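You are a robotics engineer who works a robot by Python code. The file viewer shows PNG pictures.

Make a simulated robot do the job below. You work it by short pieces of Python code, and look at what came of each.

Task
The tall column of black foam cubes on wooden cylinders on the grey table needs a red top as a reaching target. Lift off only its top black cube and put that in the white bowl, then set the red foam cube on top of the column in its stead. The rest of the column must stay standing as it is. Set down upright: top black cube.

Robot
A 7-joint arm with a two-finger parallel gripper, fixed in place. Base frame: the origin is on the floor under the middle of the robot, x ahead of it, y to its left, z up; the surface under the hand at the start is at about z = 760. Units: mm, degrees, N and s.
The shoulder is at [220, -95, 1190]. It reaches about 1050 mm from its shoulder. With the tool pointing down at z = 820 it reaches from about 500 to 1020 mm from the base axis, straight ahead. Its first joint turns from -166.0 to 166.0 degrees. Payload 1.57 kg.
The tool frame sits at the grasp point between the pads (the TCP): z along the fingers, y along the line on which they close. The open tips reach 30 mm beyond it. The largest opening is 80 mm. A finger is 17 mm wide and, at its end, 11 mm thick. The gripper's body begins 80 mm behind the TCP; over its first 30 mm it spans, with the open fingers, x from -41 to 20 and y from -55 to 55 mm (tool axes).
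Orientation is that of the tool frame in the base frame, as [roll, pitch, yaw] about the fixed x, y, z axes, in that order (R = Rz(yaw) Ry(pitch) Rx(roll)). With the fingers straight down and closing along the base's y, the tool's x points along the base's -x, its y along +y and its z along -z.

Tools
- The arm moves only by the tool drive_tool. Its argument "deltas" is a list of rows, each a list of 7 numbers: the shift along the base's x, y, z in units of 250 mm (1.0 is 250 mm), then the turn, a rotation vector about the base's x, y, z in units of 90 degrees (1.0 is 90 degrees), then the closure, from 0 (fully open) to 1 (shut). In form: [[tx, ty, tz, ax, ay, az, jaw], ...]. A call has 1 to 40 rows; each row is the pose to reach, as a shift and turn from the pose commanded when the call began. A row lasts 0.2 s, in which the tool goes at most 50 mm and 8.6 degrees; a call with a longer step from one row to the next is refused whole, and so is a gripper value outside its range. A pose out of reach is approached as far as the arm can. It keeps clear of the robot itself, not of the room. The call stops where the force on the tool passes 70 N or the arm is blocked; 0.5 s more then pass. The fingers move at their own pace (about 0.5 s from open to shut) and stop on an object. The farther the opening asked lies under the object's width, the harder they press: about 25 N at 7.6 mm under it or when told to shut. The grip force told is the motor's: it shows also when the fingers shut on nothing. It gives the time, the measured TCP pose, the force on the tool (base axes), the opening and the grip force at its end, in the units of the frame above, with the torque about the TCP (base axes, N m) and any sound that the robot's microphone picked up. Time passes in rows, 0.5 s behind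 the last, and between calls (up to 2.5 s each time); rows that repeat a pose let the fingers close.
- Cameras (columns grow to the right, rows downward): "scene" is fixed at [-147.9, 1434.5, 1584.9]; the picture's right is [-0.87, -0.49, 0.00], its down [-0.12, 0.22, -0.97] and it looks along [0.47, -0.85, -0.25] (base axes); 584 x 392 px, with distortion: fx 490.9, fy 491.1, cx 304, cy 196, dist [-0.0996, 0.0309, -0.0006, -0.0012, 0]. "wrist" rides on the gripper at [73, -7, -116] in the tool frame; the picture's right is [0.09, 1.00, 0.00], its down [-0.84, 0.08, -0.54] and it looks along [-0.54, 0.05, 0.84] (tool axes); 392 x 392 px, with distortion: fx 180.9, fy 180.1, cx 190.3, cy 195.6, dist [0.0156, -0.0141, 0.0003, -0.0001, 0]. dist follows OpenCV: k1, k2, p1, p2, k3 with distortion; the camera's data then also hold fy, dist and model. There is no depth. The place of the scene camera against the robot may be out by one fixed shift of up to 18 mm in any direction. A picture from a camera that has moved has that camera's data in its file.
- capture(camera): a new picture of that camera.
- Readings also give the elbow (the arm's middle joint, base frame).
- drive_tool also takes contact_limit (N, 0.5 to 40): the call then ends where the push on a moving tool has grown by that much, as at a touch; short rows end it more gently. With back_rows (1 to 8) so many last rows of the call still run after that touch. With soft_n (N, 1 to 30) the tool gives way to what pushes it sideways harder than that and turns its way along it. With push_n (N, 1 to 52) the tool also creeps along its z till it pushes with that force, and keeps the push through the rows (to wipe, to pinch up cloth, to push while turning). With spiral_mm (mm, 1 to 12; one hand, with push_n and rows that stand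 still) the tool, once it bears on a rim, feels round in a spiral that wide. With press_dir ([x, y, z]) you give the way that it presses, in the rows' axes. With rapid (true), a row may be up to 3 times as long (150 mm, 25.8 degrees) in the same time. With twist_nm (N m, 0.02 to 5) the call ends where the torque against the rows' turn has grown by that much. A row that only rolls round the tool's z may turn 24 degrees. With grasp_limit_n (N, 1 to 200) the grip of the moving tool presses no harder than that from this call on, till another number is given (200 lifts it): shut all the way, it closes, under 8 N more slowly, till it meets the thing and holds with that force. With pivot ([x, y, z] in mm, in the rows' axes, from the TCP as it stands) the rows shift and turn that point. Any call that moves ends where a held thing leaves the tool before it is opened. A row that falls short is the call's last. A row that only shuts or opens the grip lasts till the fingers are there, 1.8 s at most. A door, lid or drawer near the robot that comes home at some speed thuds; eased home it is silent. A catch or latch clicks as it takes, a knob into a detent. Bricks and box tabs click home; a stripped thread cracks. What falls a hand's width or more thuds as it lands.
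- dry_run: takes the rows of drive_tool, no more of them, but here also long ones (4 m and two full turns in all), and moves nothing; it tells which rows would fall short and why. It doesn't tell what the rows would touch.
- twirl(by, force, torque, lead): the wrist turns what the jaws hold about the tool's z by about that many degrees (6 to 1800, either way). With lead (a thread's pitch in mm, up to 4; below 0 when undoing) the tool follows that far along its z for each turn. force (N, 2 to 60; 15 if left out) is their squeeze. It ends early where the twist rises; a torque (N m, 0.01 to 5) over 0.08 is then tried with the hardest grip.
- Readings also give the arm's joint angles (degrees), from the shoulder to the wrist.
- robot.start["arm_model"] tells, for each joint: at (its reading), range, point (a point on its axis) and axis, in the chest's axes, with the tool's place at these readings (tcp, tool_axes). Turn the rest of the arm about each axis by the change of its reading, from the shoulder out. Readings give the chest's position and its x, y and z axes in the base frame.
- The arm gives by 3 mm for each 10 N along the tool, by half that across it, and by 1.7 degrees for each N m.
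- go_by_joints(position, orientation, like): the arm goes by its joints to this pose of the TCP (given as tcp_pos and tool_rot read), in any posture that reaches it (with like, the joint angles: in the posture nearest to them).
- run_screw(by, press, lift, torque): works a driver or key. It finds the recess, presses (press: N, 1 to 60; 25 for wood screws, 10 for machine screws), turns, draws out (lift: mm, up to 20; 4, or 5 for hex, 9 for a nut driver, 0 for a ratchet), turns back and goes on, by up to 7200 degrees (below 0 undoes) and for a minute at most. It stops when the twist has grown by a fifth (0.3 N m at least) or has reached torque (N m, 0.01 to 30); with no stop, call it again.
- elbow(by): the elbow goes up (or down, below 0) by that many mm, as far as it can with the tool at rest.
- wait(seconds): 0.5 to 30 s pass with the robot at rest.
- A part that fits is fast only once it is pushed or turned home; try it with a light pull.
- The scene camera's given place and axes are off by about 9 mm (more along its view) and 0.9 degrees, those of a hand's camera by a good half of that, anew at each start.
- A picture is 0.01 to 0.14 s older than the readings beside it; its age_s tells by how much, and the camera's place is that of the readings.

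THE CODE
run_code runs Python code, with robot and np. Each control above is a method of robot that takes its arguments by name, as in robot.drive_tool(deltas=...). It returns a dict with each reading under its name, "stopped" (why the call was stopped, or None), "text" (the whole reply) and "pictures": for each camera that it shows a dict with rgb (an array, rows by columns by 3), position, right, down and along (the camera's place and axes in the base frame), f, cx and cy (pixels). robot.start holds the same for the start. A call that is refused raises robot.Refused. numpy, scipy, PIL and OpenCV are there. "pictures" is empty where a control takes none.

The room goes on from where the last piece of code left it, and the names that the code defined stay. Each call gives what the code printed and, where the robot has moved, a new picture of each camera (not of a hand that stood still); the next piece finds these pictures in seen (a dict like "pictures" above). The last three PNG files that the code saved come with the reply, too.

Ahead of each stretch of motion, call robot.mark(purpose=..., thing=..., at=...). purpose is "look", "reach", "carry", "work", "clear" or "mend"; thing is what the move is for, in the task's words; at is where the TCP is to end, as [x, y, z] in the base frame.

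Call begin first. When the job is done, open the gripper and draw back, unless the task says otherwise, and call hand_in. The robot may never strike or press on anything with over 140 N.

Request:
begin()

```text
The code runs in /workdir/runs/start0.
clock: 0.0
tcp_pos: [543.4, -41.8, 1512.5]
tool_rot: [-180.0, 0.1, -180.0]
ft_force: [-0.3, -0.7, -0.6]
torque: [0.0, -0.06, 0.0]
opening: 80.0
finger_force: 0.0
joint angles: [-1.9, -11.2, 5.7, 90.1, -43.4, 126.1, -36.8]
elbow: [175.0, -89.4, 1622.7]
chest position: [221.9, 0.1, 1189.5]
chest axes: [[1.0, -0.0002, -0.0007], [0.0002, 1.0, 0.0005], [0.0007, -0.0005, 1.0]]
at 0 s; pictures: scene, wrist
```

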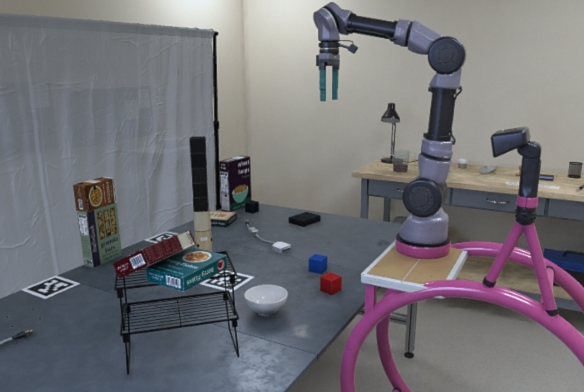

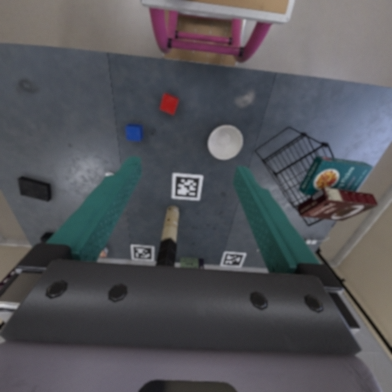

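```python
import cv2
from PIL import Image
print({k:v for k,v in robot.start.items() if k!='pictures'})
P0=robot.start['pictures']
for k,p in P0.items(): print(k,{a:b for a,b in p.items() if a!='rgb'})
def crop(p,box,s,name,gam=1.0):
    x0,y0,x1,y1=box
    im=p['rgb'][y0:y1,x0:x1].astype(float)
    im=(255*(im/255)**gam).astype(np.uint8)
    im=cv2.resize(im,None,fx=s,fy=s,interpolation=cv2.INTER_CUBIC)
    step=10 if s>=5 else 20
    for x in range((x0//step+1)*step,x1,step):
        X=int((x-x0+.5)*s); cv2.line(im,(X,0),(X,6),(255,255,0),1); cv2.putText(im,str(x),(X-10,18),0,.35,(255,255,0),1)
    for y in range((y0//step+1)*step,y1,step):
        Y=int((y-y0+.5)*s); cv2.line(im,(0,Y),(6,Y),(255,255,0),1); cv2.putText(im,str(y),(8,Y+4),0,.35,(255,255,0),1)
    Image.fromarray(im).save(name)
crop(P0['scene'],(160,120,270,270),7,'a.png',0.6)
crop(P0['scene'],(230,240,360,330),7,'b.png')
crop(P0['wrist'],(110,80,260,280),5,'c.png',0.7)
```

```text
{'stopped': None, 'text': 'clock: 0.0\ntcp_pos: [543.4, -41.8, 1512.5]\ntool_rot: [-180.0, 0.1, -180.0]\nft_force: [-0.3, -0.7, -0.6]\ntorque: [0.0, -0.06, 0.0]\nopening: 80.0\nfinger_force: 0.0\njoint angles: [-1.9, -11.2, 5.7, 90.1, -43.4, 126.1, -36.8]\nelbow: [175.0, -89.4, 1622.7]\nchest position: [221.9, 0.1, 1189.5]\nchest axes: [[1.0, -0.0002, -0.0007], [0.0002, 1.0, 0.0005], [0.0007, -0.0005, 1.0]]', 'clock': 0.0, 'tcp_pos': [543.4, -41.8, 1512.5], 'tool_rot': [-180.0, 0.1, -180.0], 'ft_force': [-0.3, -0.7, -0.6], 'torque': [0.0, -0.06, 0.0], 'opening': 80.0, 'finger_force': 0.0, 'joint angles': [-1.9, -11.2, 5.7, 90.1, -43.4, 126.1, -36.8], 'elbow': [175.0, -89.4, 1622.7], 'chest position': [221.9, 0.1, 1189.5], 'chest axes': [[1.0, -0.0002, -0.0007], [0.0002, 1.0, 0.0005], [0.0007, -0.0005, 1.0]], 'arm_model': {'at':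 [-1.89, -11.17, 5.73, 90.07, -43.4, 126.09, -36.8], 'range': [[-164.0, 164.0], [-84.0, 118.0], [-147.0, 147.0], [2.0, 147.0], [-164.0, 164.0], [-164.0, 164.0], [-172.0, 172.0]], 'point': [[-0.8, -94.5, -149.3], [-0.9, -94.4, 0.7], [-26.2, -95.2, 128.6], [-45.9, -91.6, 434.8], [66.2, -75.6, 498.3], [321.1, -41.0, 548.7], [321.1, -41.1, 478.7]], 'axis': [[0.0007, -0.0005, -1.0], [-0.0329, 0.9995, -0.0005], [-0.1943, -0.0059, 0.9809], [-0.1306, 0.9912, -0.0199], [0.9724, 0.132, 0.1922], [0.5192, 0.6931, -0.5001], [0.0007, -0.0005, -1.0]], 'slides': [False, False, False, False, False, False, False], 'tcp': [321.2, -41.1, 323.7], 'tool_axes': [[-1.0, 0.0002, -0.0007], [0.0002, 1.0, -0.0005], [0.0007, -0.0005, -1.0]]}}
scene {'position': array([-147.9, 1434.5, 1584.9]), 'right': array([-0.8744, -0.4852,  0.    ]), 'down': array([-0.1212,  0.2185, -0.9683]), 'along': array([ 0.4698, -0.8467, -0.2499]), 'f': 490.9, 'cx': 304.0, 'cy': 196.0, 'fy': 491.1, 'dist': array([-0.0996,  0.0309, -0.0006, -0.0012,  0.    ]), 'model': 'radial', 'age_s': 0.024}
wrist {'position': array([ 471.8,  -49.9, 1629. ]), 'right': array([-9.120e-02,  9.958e-01,  1.000e-04]), 'down': array([0.8375, 0.0766, 0.5409]), 'along': array([ 0.5387,  0.0495, -0.841 ]), 'f': 180.9, 'cx': 190.3, 'cy': 195.6, 'fy': 180.1, 'dist': array([ 0.0156, -0.0141,  0.0003, -0.0001,  0.    ]), 'model': 'radial', 'age_s': 0.043}
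at 0 s; pictures: a.png, b.png, c.png
```

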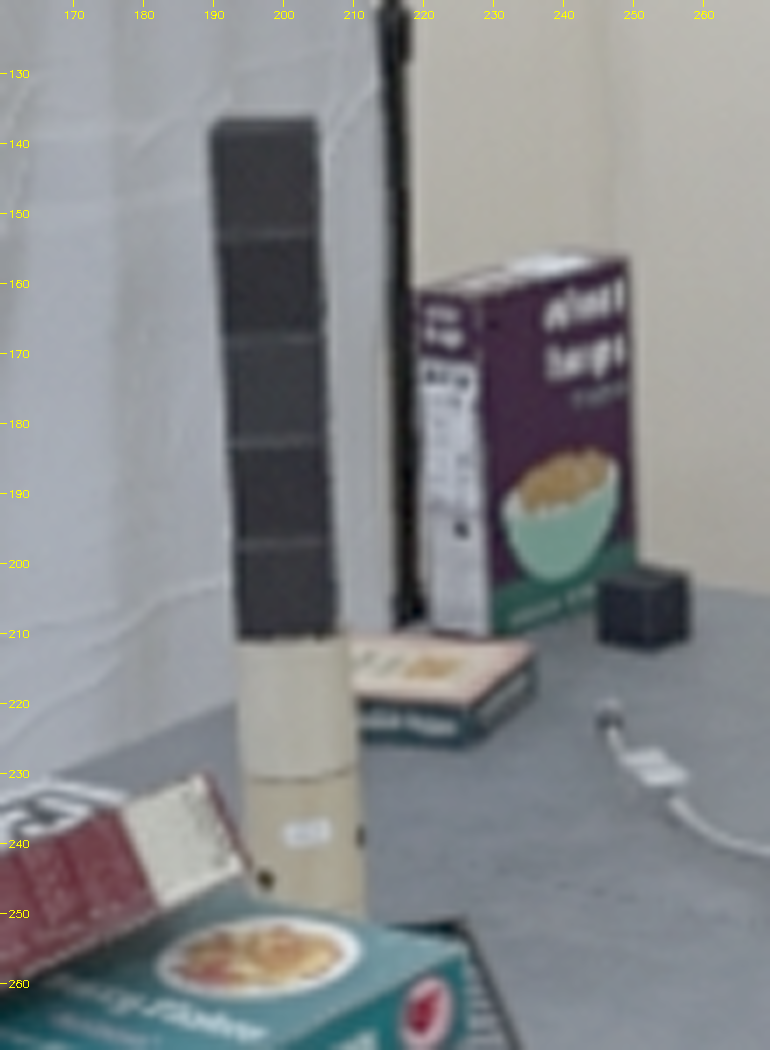

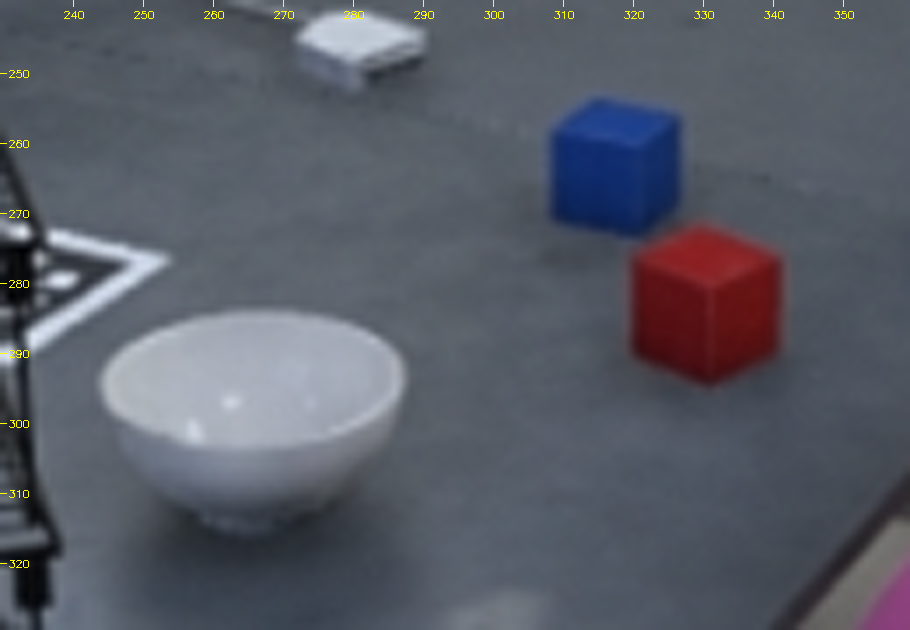

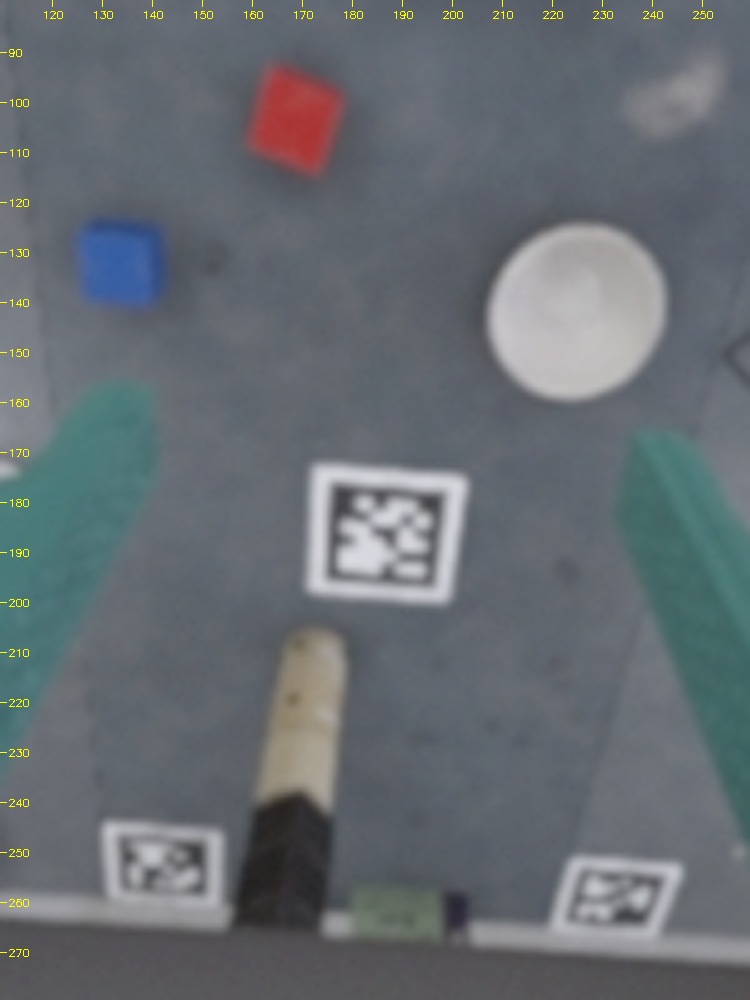

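```python
from scipy.spatial.transform import Rotation as Rot
from scipy.optimize import least_squares
def KM(p): return np.array([[p['f'],0,p['cx']],[0,p['fy'],p['cy']],[0,0,1.]])
def RM(p): return np.array([p['right'],p['down'],p['along']],float)
def ray(p,uv):
    n=cv2.undistortPoints(np.array([[uv]],float),KM(p),np.array(p['dist']))[0,0]
    d=RM(p).T@np.array([n[0],n[1],1]); return np.array(p['position'],float),d/np.linalg.norm(d)
def proj(p,X):
    X=np.atleast_2d(np.array(X,float)); c=(X-p['position'])@RM(p).T
    return cv2.projectPoints(c,np.zeros(3),np.zeros(3),KM(p),np.array(p['dist']))[0][:,0]
def onz(p,uv,z):
    o,d=ray(p,uv); return o+d*(z-o[2])/d[2]
def tri(*a):
    A=np.zeros((3,3));b=np.zeros(3);rs=[]
    for p,uv in a:
        o,d=ray(p,uv);M=np.eye(3)-np.outer(d,d);A+=M;b+=M@o;rs.append((o,M))
    X=np.linalg.solve(A,b);return X.round(1),[round(np.linalg.norm(M@(X-o)),1) for o,M in rs]
S,W=P0['scene'],P0['wrist']
print('red top',tri((S,(330.5,276.2)),(W,(168.6,103.7))))
print('blue top',tri((S,(317.5,256.6)),(W,(133,133.5))))
print('bowl rim',tri((S,(265.7,293.7)),(W,(224.8,142))))
print('tag corner',tri((S,(254,276.5)),(W,(172,172))))
print('col black bottom',tri((S,(201,210.3)),(W,(168.5,242.5))))
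print('col cyl joint',tri((S,(202.5,229.5)),(W,(170.3,228))))
for uv in [(163.4,92.3),(178.6,98),(173.8,114.8),(158.8,109)]: print(onz(W,uv,815))
for uv in [(319.7,276),(330,271.6),(341.3,276),(331,280.5)]: print(onz(S,uv,815))
print(proj(S,[[543.4,-41.8+45,1482.5],[543.4,-41.8-45,1482.5]]))
crop(S,(290,0,380,120),7,'a.png',0.8)
```

```text
red top (array([ 578. , -119.9,  829. ]), [np.float64(19.4), np.float64(19.4)])
blue top (array([ 709. , -268.6,  830.4]), [np.float64(21.2), np.float64(21.2)])
bowl rim (array([707. , 131.6, 828. ]), [np.float64(18.3), np.float64(18.3)])
tag corner (array([ 914.2, -100.3,  756. ]), [np.float64(22.5), np.float64(22.5)])
col black bottom (array([1181.9,  -91. , 1001. ]), [np.float64(15.5), np.float64(15.5)])
col cyl joint (array([1170.3,  -88.3,  915.6]), [np.float64(21.5), np.float64(21.5)])
[ 523.73809261 -150.26983398  815.        ]
[537.90544928 -90.17267939 815.        ]
[ 601.14078652 -106.54892614  815.        ]
[ 584.90831223 -168.33975437  815.        ]
[ 648.00949352 -124.76662966  815.        ]
[ 632.0086542  -182.24460428  815.        ]
[ 574.93952279 -164.79695695  815.        ]
[ 591.43858749 -108.09434319  815.        ]
[[332.14781775 102.86354182]
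 [343.84888    101.36849692]]
at 0 s; pictures: a.png
```

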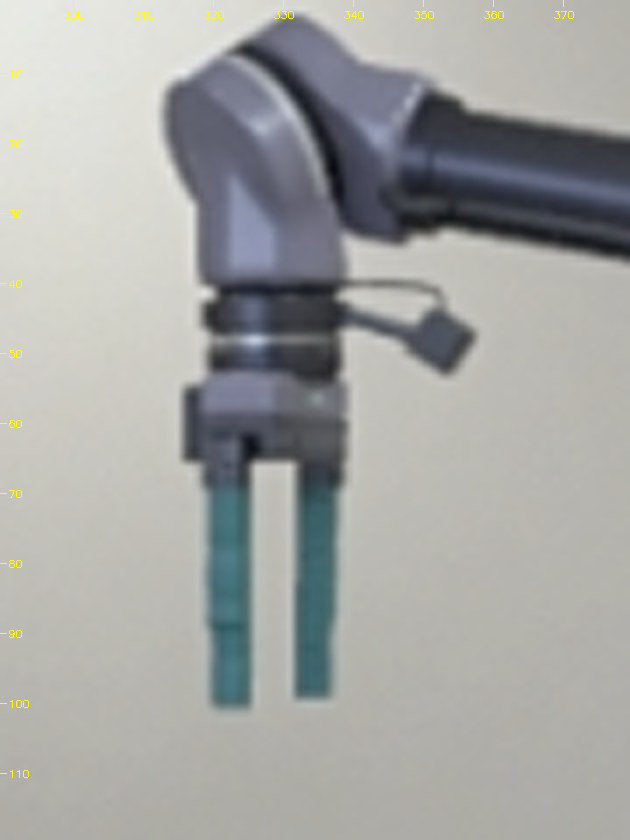

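```python
crop(S,(10,220,260,310),4,'a.png',0.8)
crop(W,(120,160,260,280),8,'b.png',0.8)
crop(W,(0,0,392,280),3,'c.png',0.8)
```

```text
at 0 s; pictures: a.png, b.png, c.png
```

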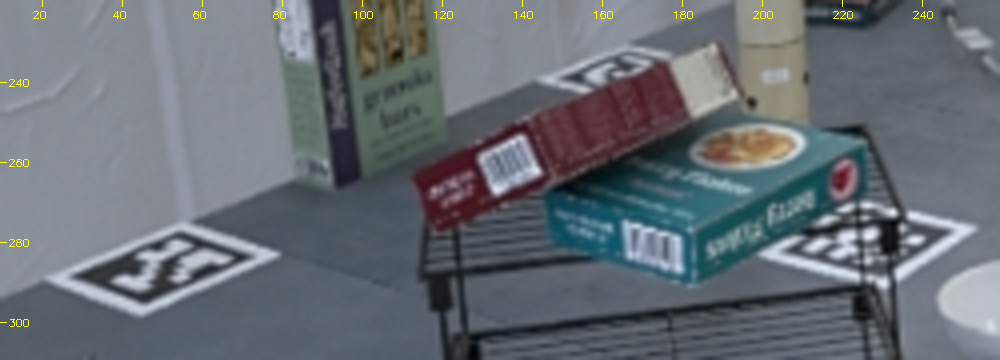

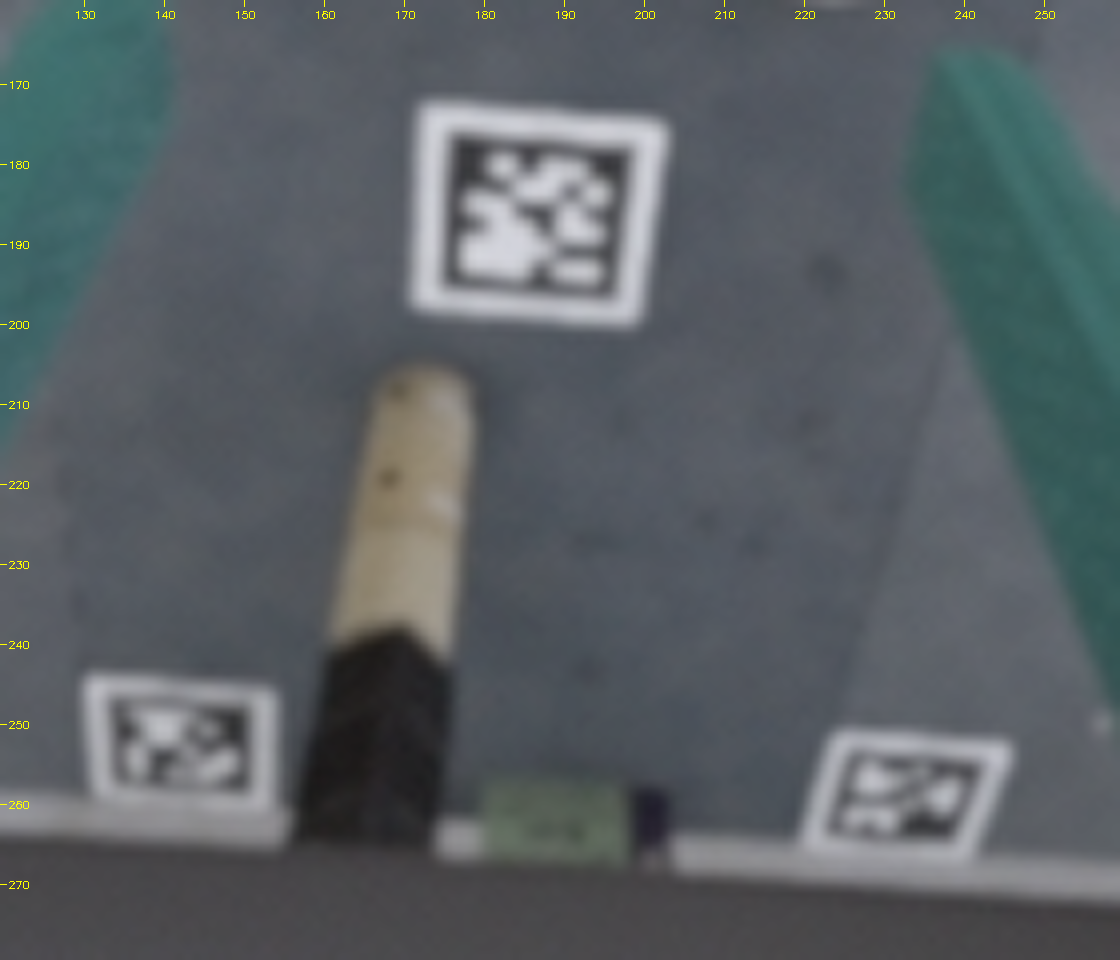

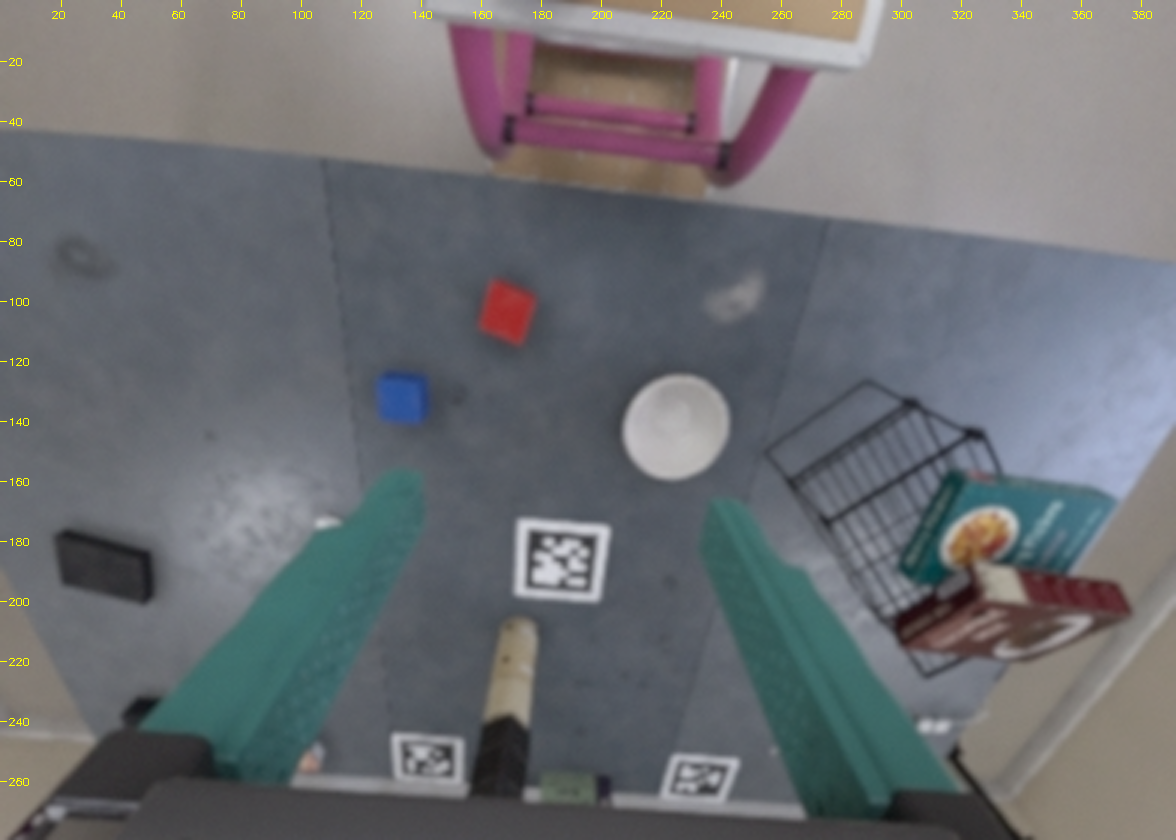

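```python
def corr(p,v):
    q=dict(p); R=RM(p); R2=Rot.from_rotvec(np.radians(v[3:6])).as_matrix()@R
    q['position']=np.array(p['position'])+R.T@v[:3]; q['right'],q['down'],q['along']=R2; return q
views={'S0':('s',S),'W0':('w',W)}
obs={
'red':{'S0':(330.5,276.0),'W0':(168.6,103.7)},
'blue':{'S0':(317.5,256.6),'W0':(133,133.3)},
'bowl':{'S0':(265.7,293.5),'W0':(224.8,142.3)},
'tA1':{'S0':(254,276.5),'W0':(171.7,171.8)},
'tC1':{'S0':(55.8,274.8),'W0':(223.4,250.4)},
'tC2':{'S0':(79.8,283),'W0':(246.4,252.2)},
'tC3':{'S0':(44.5,298.8),'W0':(240.7,267)},
'tC4':{'S0':(20.5,289.2),'W0':(219.5,265.5)},
'tB4':{'S0':(143,239.3),'W0':(154.2,261.2)},
'label':{'S0':(203.5,238.3),'W0':(175,222.3)},
'f1':{'S0':(322.6,100.4)},'f2':{'S0':(334.2,99.0)},
}
known={'f1':([543.4,-41.8+45.5,1482.5],2),'f2':([543.4,-41.8-45.5,1482.5],2)}
def bundle(verbose=True):
    names=list(obs)
    X0=[known[n][0] if n in known else tri(*[(views[v][1],uv) for v,uv in obs[n].items()])[0] for n in names]
    def res(x):
        vs,vw,zt=x[:6],x[6:12],x[12];X=x[13:].reshape(-1,3)
        C={k:corr(p,vs if t=='s' else vw) for k,(t,p) in views.items()}
        r=list(vs/[9,9,12,.7,.7,.7])+list(vw/[3,3,4,.35,.35,.35])+[(zt-760)/6]
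        for n,Xi in zip(names,X):
            for v,uv in obs[n].items(): r+=list((proj(C[v],Xi)[0]-uv)/0.5)
            if n in known: r+=list((Xi-known[n][0])/known[n][1])
            if n[0]=='t': r.append((Xi[2]-zt)/0.7)
        return np.array(r)
    s=least_squares(res,np.r_[np.zeros(12),760,np.ravel(X0)],x_scale='jac')
    x=s.x
    if verbose:
        print('cost',s.cost,'vs',x[:6].round(2),'vw',x[6:12].round(2),'zt',x[12].round(1))
        C={k:corr(p,x[:6] if t=='s' else x[6:12]) for k,(t,p) in views.items()}
        for n,Xi in zip(names,x[13:].reshape(-1,3)): print(n,Xi.round(1),{v:(proj(C[v],Xi)[0]-uv).round(1).tolist() for v,uv in obs[n].items()})
    return x[:6],x[6:12],x[12],dict(zip(names,x[13:].reshape(-1,3)))
np.set_printoptions(suppress=True,precision=2)
vs,vw,zt,PT=bundle()
Sc,Wc=corr(S,vs),corr(W,vw)
print('col black bottom',tri((Sc,(201,209.5)),(Wc,(168.5,241.5))))
print('col base near',onz(Wc,(172.7,205),zt))
for uv in [(163.4,92.3),(178.6,98),(173.8,114.8),(158.8,109)]: print(onz(Wc,uv,PT['red'][2]))
for uv in [(319.7,276),(330,271.6),(341.3,276),(331,280.5)]: print(onz(Sc,uv,PT['red'][2]))
```

```text
cost 1498.2586019178686 vs [-15.13  11.48 -13.72  -0.12  -1.33  -1.55] vw [-1.42 -1.87  4.36  1.34  0.06  1.25] zt 774.6
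red [ 584.6 -137.7  809. ] {'S0': [-0.0, -0.0], 'W0': [-0.0, -0.0]}
blue [ 716.1 -288.4  814.2] {'S0': [-0.6, -0.1], 'W0': [-0.2, -0.6]}
bowl [714.2 121.  820.7] {'S0': [0.7, 0.3], 'W0': [0.3, 0.9]}
tA1 [ 909.6 -102.6  773.4] {'S0': [0.9, -2.8], 'W0': [1.8, 0.5]}
tC1 [1595.2  314.   775.2] {'S0': [3.5, 5.8], 'W0': [0.8, 9.9]}
tC2 [1430.5  358.4  780.2] {'S0': [-3.4, 8.6], 'W0': [-10.8, -5.6]}
tC3 [1554.4  425.4  774. ] {'S0': [-3.1, -5.4], 'W0': [-0.4, -9.1]}
tC4 [1730.4  387.1  770.1] {'S0': [3.1, -7.0], 'W0': [10.1, 5.6]}
tB4 [1655.3 -213.1  775.1] {'S0': [-1.0, 0.6], 'W0': [-1.2, -1.5]}
label [1137.9  -70.   905. ] {'S0': [-0.1, -0.1], 'W0': [-0.0, -0.2]}
f1 [ 543.4    3.7 1482.8] {'S0': [-0.0, 0.1]}
f2 [ 543.1  -87.4 1482.4] {'S0': [-0.1, -0.0]}
col black bottom (array([1156.9,  -90.4, 1023.6]), [np.float64(1.0), np.float64(1.0)])
col base near [1124.31  -95.01  774.64]
[ 546.73 -159.56  808.98]
[559.86 -98.9  808.98]
[ 623.96 -114.34  808.98]
[ 608.77 -176.87  808.98]
[ 622.42 -120.42  808.98]
[ 603.99 -175.76  808.98]
[ 546.67 -154.73  808.98]
[ 565.5  -100.23  808.98]
at 0 s; pictures: none, as the robot has not moved
```

```python
obs['tC1']['S0']=(79.8,283);obs['tC2']['S0']=(44.5,298.8);obs['tC3']['S0']=(20.5,289.2);obs['tC4']['S0']=(55.8,274.8)
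vs,vw,zt,PT=bundle()
Sc,Wc=corr(S,vs),corr(W,vw)
cb=tri((Sc,(201,209.5)),(Wc,(168.5,241.5)));print('col black bottom',cb)
print('col base near',onz(Wc,(172.7,205),zt))
for uv in [(163.4,92.3),(178.6,98),(173.8,114.8),(158.8,109)]: print(onz(Wc,uv,PT['red'][2]))
for uv in [(319.7,276),(330,271.6),(341.3,276),(331,280.5)]: print(onz(Sc,uv,PT['red'][2]))
for uv in [(160.8,240.8),(169.7,237.3),(176,242.2)]: print('blk',onz(Wc,uv,cb[0][2]))
for uv in [(197.3,137),(198,153),(198.7,168),(199.3,182.5),(200,197),(200.5,211)]:
    o,d=ray(Sc,uv); t=(np.linalg.norm(cb[0][:2]-o[:2])-28)/np.linalg.norm(d[:2]); print(o+t*d)
for uv in [(206.8,143),(242.8,141),(226,124),(223.5,160)]: print('bowl',onz(Wc,uv,PT['bowl'][2]))
```

```text
cost 8.119447445500128 vs [ 4.12 -3.01 -0.11  0.36 -0.95 -0.39] vw [ 1.46  2.94  3.67  0.05 -0.08  0.06] zt 757.6
red [ 566.  -125.8  821.3] {'S0': [-0.0, -0.0], 'W0': [-0.0, -0.0]}
blue [ 695.3 -275.4  822.8] {'S0': [0.0, 0.0], 'W0': [0.0, 0.0]}
bowl [695.6 126.  828.1] {'S0': [0.1, 0.0], 'W0': [0.0, 0.1]}
tA1 [ 897.9 -105.3  757.6] {'S0': [0.5, 0.1], 'W0': [0.3, 0.7]}
tC1 [1480.7  286.1  757.5] {'S0': [0.3, -0.1], 'W0': [0.4, 0.5]}
tC2 [1478.6  449.   757.6] {'S0': [-0.0, -0.0], 'W0': [-0.0, -0.0]}
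tC3 [1640.8  445.1  757.7] {'S0': [-0.3, -0.2], 'W0': [-0.3, -0.7]}
tC4 [1641.6  283.5  757.6] {'S0': [-0.1, -0.2], 'W0': [-0.0, -0.4]}
tB4 [1637.6 -211.4  757.8] {'S0': [-0.2, 0.3], 'W0': [-0.3, -0.2]}
label [1122.3  -68.6  897. ] {'S0': [0.1, 0.1], 'W0': [0.1, 0.2]}
f1 [ 542.5    3.2 1482.8] {'S0': [-0.2, 0.1]}
f2 [ 543.   -87.5 1482.4] {'S0': [-0.1, -0.0]}
col black bottom (array([1145.1,  -90.8, 1012.9]), [np.float64(0.9), np.float64(0.9)])
col base near [1110.07  -92.84  757.64]
[ 528.38 -146.78  821.29]
[542.33 -87.24 821.29]
[ 604.99 -103.36  821.29]
[ 589.   -164.58  821.29]
[ 602.07 -106.91  821.29]
[ 585.02 -162.28  821.29]
[ 529.5  -144.52  821.29]
[546.99 -89.89 821.29]
blk [1142.37 -128.01 1012.9 ]
blk [1114.85  -86.14 1012.9 ]
blk [1145.38  -54.71 1012.9 ]
[1126.19  -70.12 1319.99]
[1126.69  -69.7  1255.98]
[1127.09  -69.36 1195.07]
[1127.77  -68.78 1135.35]
[1128.2   -68.41 1074.71]
[1129.21  -67.55 1015.3 ]
bowl [705.66  47.29 828.06]
bowl [682.46 203.43 828.06]
bowl [619.31 115.81 828.06]
bowl [777.38 136.11 828.06]
at 0 s; pictures: none, as the robot has not moved
```

```python
def Rtool(yaw,pit):
    y,p=np.radians([yaw,pit])
    z=np.array([np.cos(p)*np.cos(y),np.cos(p)*np.sin(y),-np.sin(p)]); Y=np.array([-np.sin(y),np.cos(y),0])
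    return Rot.from_matrix(np.c_[np.cross(Y,z),Y,z])
cur={'p':np.array(robot.start['tcp_pos']),'R':Rot.from_euler('xyz',robot.start['tool_rot'],degrees=True)}
def row(p,R,j): return list((np.array(p)-cur['p'])/250)+list((R*cur['R'].inv()).as_rotvec(degrees=True)/90)+[j]
for yaw in (40,-50):
  for pit in (20,25,30,35,40):
    R=Rtool(yaw,pit); z=R.as_matrix()[:,2]
    g=np.array([1150,-92,1293])-10*z
    r=robot.dry_run(deltas=[row(g-120*z,R,0),row(g,R,0),row(g+[0,0,20],R,0)])
    print(yaw,pit,r['text'])
```

```text
40 20 every row is in reach
40 25 every row is in reach
40 30 every row is in reach
40 35 would fall short: row 2, 3 (row 2: the arm is stretched; short by 5.0 mm and 0.0 degrees; no clear posture reaches the last pose from here; it does with the tool turned by [4.0, -24.0, -17.0] degrees about the base axes)
40 40 would fall short: row 2, 3 (row 2: the arm is stretched; short by 49.0 mm and 0.0 degrees; no clear posture reaches the last pose from here; it does with the tool turned by [3.0, -25.0, -16.0] degrees about the base axes)
-50 20 would fall short: row 2, 3 (row 2: the arm is stretched; short by 3.0 mm and 0.0 degrees; no clear posture reaches the last pose from here; it does with the tool turned by [7.0, -8.0, 28.0] degrees about the base axes)
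-50 25 would fall short: row 2, 3 (row 2: the arm is stretched; short by 30.0 mm and 0.0 degrees; no clear posture reaches the last pose from here; it does with the tool turned by [8.0, -10.0, 27.0] degrees about the base axes)
-50 30 would fall short: row 2, 3 (row 2: the arm is stretched; short by 80.0 mm and 0.0 degrees; no clear posture reaches the last pose from here; it does with the tool turned by [10.0, -12.0, 26.0] degrees about the base axes)
-50 35 would fall short: row 1, 2, 3 (row 1: the arm is stretched; short by 13.0 mm and 2.0 degrees; no clear posture reaches the last pose from here; it does with the tool turned by [-8.0, -23.0, 17.0] degrees about the base axes)
-50 40 would fall short: row 1, 2, 3 (row 1: the arm is stretched; short by 36.0 mm and 4.0 degrees; no clear posture reaches the last pose from here)
at 0 s; pictures: scene, wrist
```

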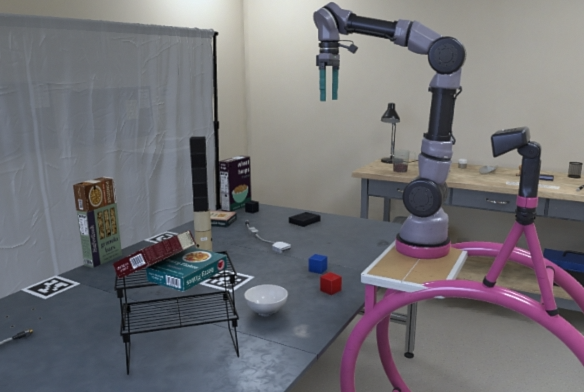

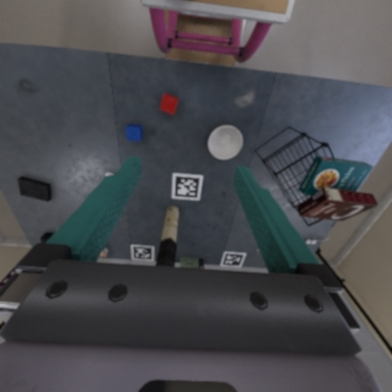

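```python
from scipy.spatial.transform import Slerp
from scipy.ndimage import gaussian_filter1d
def plan(wps,v=42,w=7.5,blend=25,ramp=2.5):
    # wps: list of (p,R,jaw); smooth path from the commanded pose
    ps=[cur['p']]+[np.array(a[0],float) for a in wps]; Rs=[cur['R']]+[a[1] for a in wps]; js=[cur.get('j',0)]+[a[2] for a in wps]
    vv=[a[3] if len(a)>3 else v for a in wps]
    T=np.r_[0,np.cumsum([max(np.linalg.norm(ps[i+1]-ps[i])/vv[i],np.degrees((Rs[i+1]*Rs[i].inv()).magnitude())/w,0.2) for i in range(len(wps))])]
    dt=0.05; t=np.arange(-ramp,T[-1]+ramp+dt,dt); tc=np.clip(t,0,T[-1])
    Pp=np.array([np.interp(tc,T,[p[k] for p in ps]) for k in range(3)]).T
    Q=Slerp(T,Rot.concatenate(Rs))(tc).as_quat()
    for i in range(1,len(Q)):
        if Q[i]@Q[i-1]<0: Q[i]*=-1
    J=np.interp(tc,T,js)
    k=np.hanning(int(2*ramp/dt)+1);k/=k.sum()
    from scipy.ndimage import convolve1d
    Pp=convolve1d(Pp,k,axis=0,mode='nearest');Q=convolve1d(Q,k,axis=0,mode='nearest')
    n=int(np.ceil(T[-1]+2*ramp*0.75)); tt=np.linspace(-ramp*.75,T[-1]+ramp*.75,n+1)[1:]
    idx=np.clip(np.round((tt+ramp)/dt).astype(int),0,len(t)-1)
    out=[(Pp[i],Rot.from_quat(Q[i]),float(J[i])) for i in idx]
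    out[-1]=(ps[-1],Rs[-1],js[-1]); return out
def rows(path): return [[float(x) for x in row(*a)] for a in path]
def show(r): print({k:r.get(k) for k in ('stopped','clock','tcp_pos','tool_rot','ft_force','torque','opening','finger_force','joint angles','elbow')}); 
def go(path,**kw):
    r=robot.drive_tool(deltas=rows(path),**kw)
    if r['stopped']:
        cur.update(p=np.array(r['tcp_pos']),R=Rot.from_euler('xyz',r['tool_rot'],degrees=True),j=path[-1][2])
    else: cur.update(p=np.array(path[-1][0],float),R=path[-1][1],j=path[-1][2])
    print(r['text']); print('cmd',cur['p'],cur['R'].as_euler('xyz',degrees=True)); return r
def avgcap(cam,n=6):
    ps=[robot.capture(camera=cam)['pictures'][cam] for _ in range(n)]
    q=dict(ps[-1]); q['rgbf']=np.mean([p['rgb'].astype(float) for p in ps],0); q['rgb']=q['rgbf'].round().astype(np.uint8); return q
S0a=avgcap('scene');W0a=avgcap('wrist')
R=Rtool(40,30); z=R.as_matrix()[:,2]
pre=np.array([1150,-92,1295])-150*z
path=plan([(pre,R,0)])
print(len(path),robot.dry_run(deltas=rows(path))['text'])
robot.mark(purpose='reach',thing='top black cube',at=pre.round(1).tolist())
r=go(path)
```

```text
17 every row is in reach
clock: 4.6
tcp_pos: [1048.0, -175.8, 1370.4]
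tool_rot: [179.8, 60.0, -140.1]
ft_force: [-0.2, 0.1, 0.0]
torque: [0.0, -0.04, 0.0]
opening: 80.0
finger_force: 0.1
joint angles: [21.2, 42.3, 9.3, 54.1, 33.4, 65.5, -93.5]
elbow: [523.2, -206.8, 1485.3]
joints allow a turn about the tool's z of: [280.0, -110.0]
chest position: [221.1, -0.4, 1189.9]
chest axes: [[1.0, 0.0, -0.0011], [0.0, 1.0, 0.0009], [0.0011, -0.0009, 1.0]]
cmd [1050.49 -175.5  1370.  ] [-180.   60. -140.]
at 5 s; pictures: scene, wrist
```

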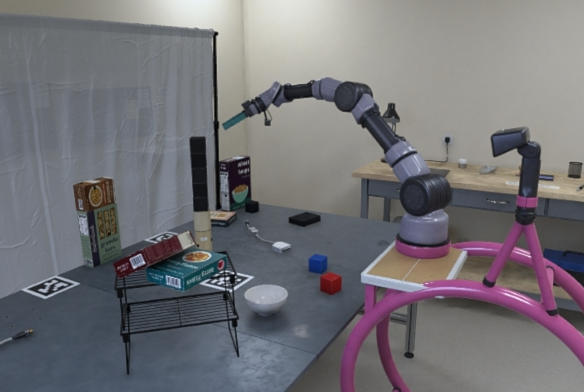

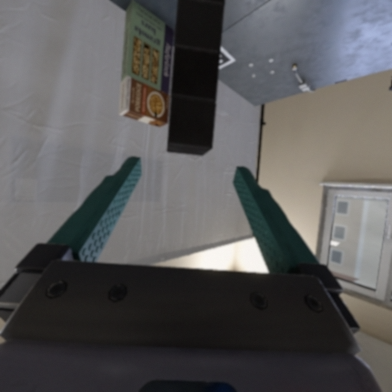

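```python
S1=avgcap('scene');W1=avgcap('wrist',10)
rr=robot.capture(camera='wrist');print(rr['text'])
print(W1['position'],seen['wrist']['position'])
crop(W1,(140,80,240,170),10,'a.png',0.45)
crop(W1,(110,0,260,130),7,'b.png',0.45)
crop(S1,(175,75,295,175),8,'c.png',0.6)
```

```text
taken
[ 949.8 -270.2 1366. ] [ 949.8 -270.2 1366. ]
at 5 s; pictures: a.png, b.png, c.png
```

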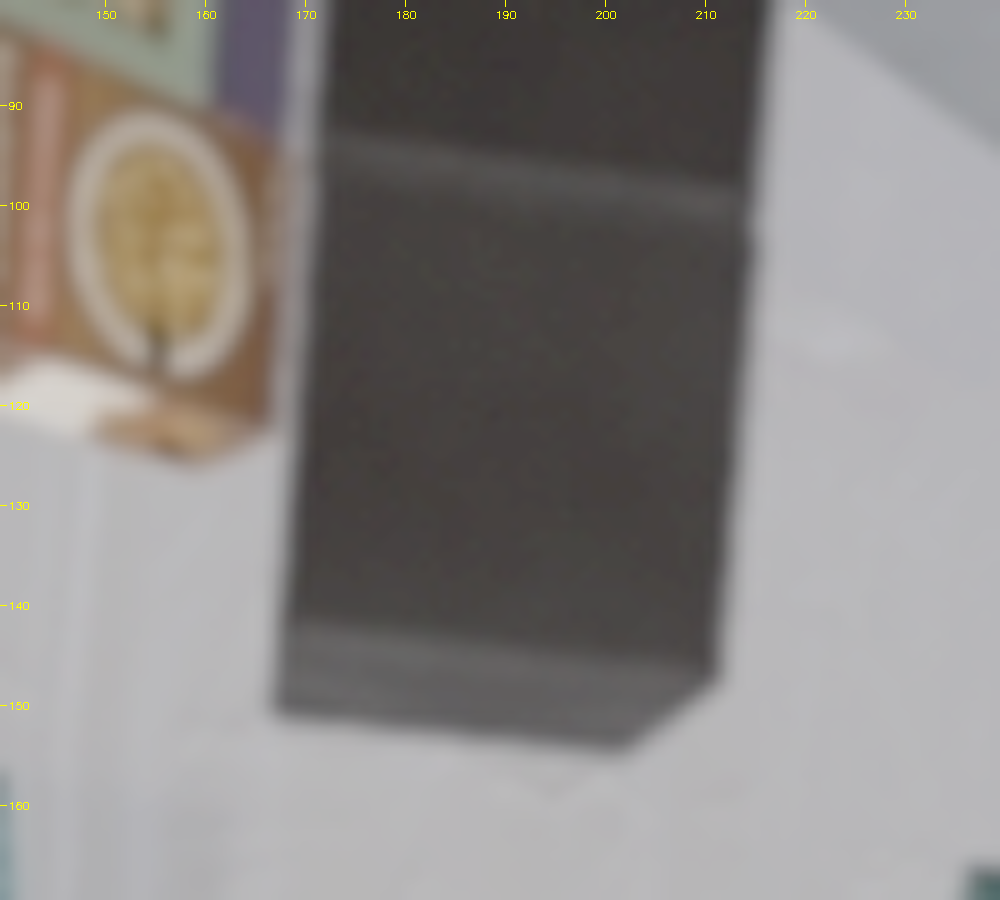

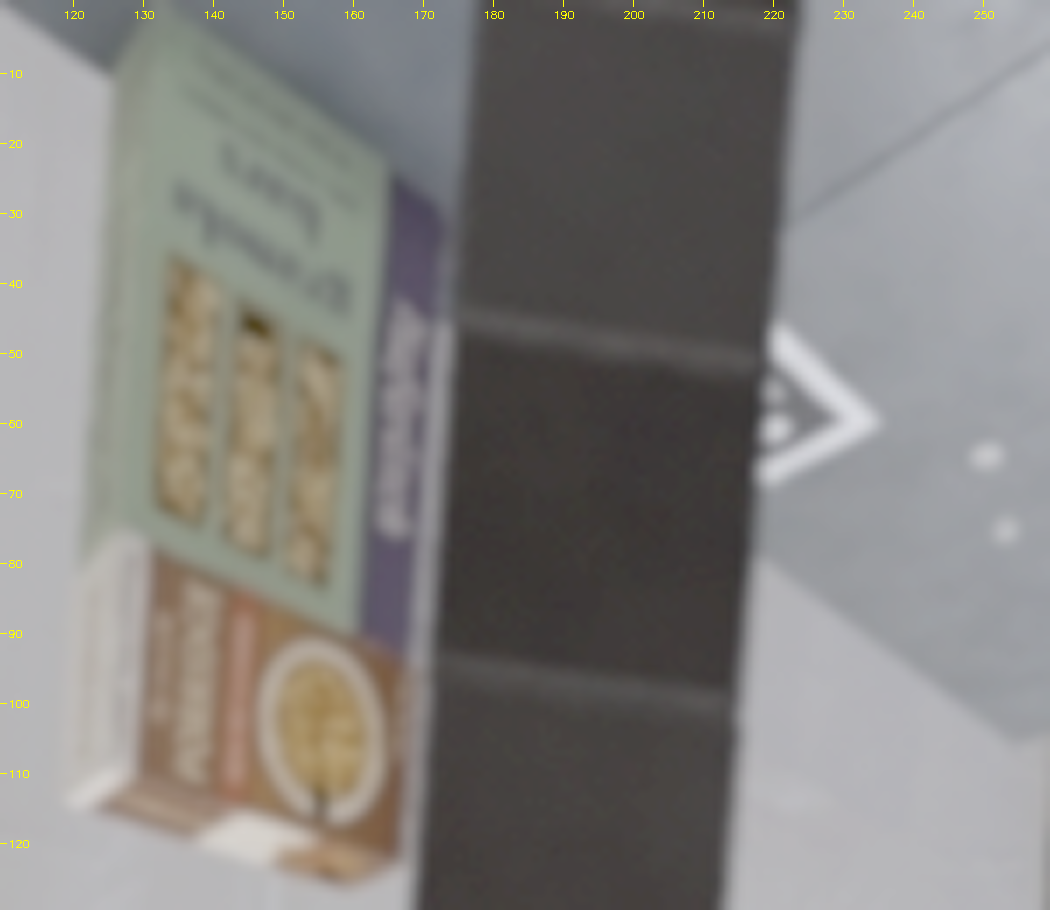

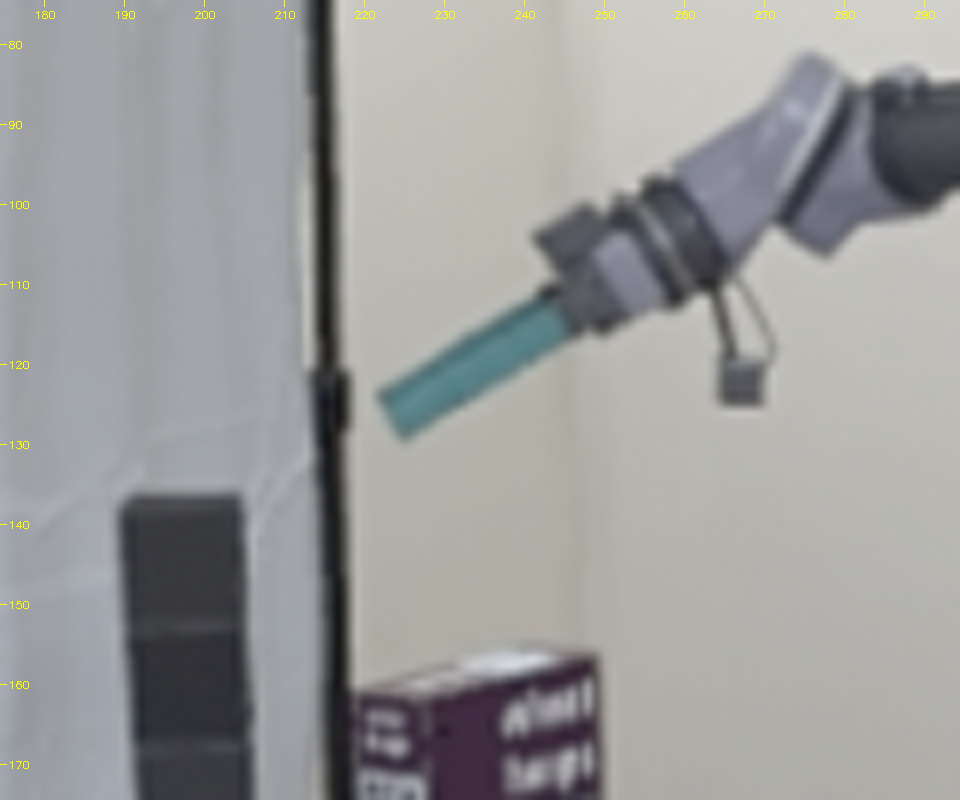

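```python
def toolpose(r): return np.array(r['tcp_pos']),Rot.from_euler('xyz',r['tool_rot'],degrees=True)
r1=r; p1,R1=toolpose(r1)
print(r1['pictures'].keys())
for k,p in r1['pictures'].items(): print(k,p['position'])
print('cam in tool',R1.inv().apply(W1['position']-p1), toolpose(robot.start)[1].inv().apply(W['position']-robot.start['tcp_pos']))
for v in (np.zeros(6),vw):
  print([ (x,y,proj(corr(W1,v),p1+R1.apply([x,y,30]))[0].round(1).tolist()) for y in (-40,40) for x in (-8.5,8.5)], [ (x,y,proj(corr(W1,v),p1+R1.apply([x,y,30]))[0].round(1).tolist()) for y in (-51,51) for x in (8.5,)])
print([ (x,y,proj(Sc,p1+R1.apply([x,y,30]))[0].round(1).tolist()) for y in (-45,45) for x in (-8.5,8.5)])
crop(W1,(90,140,160,220),11,'a.png',0.6)
crop(W1,(215,145,285,225),11,'b.png',0.6)
crop(W1,(0,140,392,392),3,'c.png',0.6)
```

```text
dict_keys([])
cam in tool [  71.75   -9.03 -115.52] [  71.4    -8.1  -116.62]
[(-8.5, -40, [148.0, 180.4]), (8.5, -40, [147.3, 162.9]), (-8.5, 40, [234.8, 187.4]), (8.5, 40, [239.2, 170.7])] [(8.5, -51, [134.2, 161.8]), (8.5, 51, [251.5, 171.8])]
[(-8.5, -40, [145.1, 176.5]), (8.5, -40, [144.2, 158.4]), (-8.5, 40, [233.9, 183.8]), (8.5, 40, [238.4, 166.6])] [(8.5, -51, [130.8, 157.2]), (8.5, 51, [250.9, 167.7])]
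[(-8.5, -45, [220.8, 123.4]), (8.5, -45, [223.0, 126.9]), (-8.5, 45, [221.9, 125.8]), (8.5, 45, [224.2, 129.5])]
at 5 s; pictures: a.png, b.png, c.png
```

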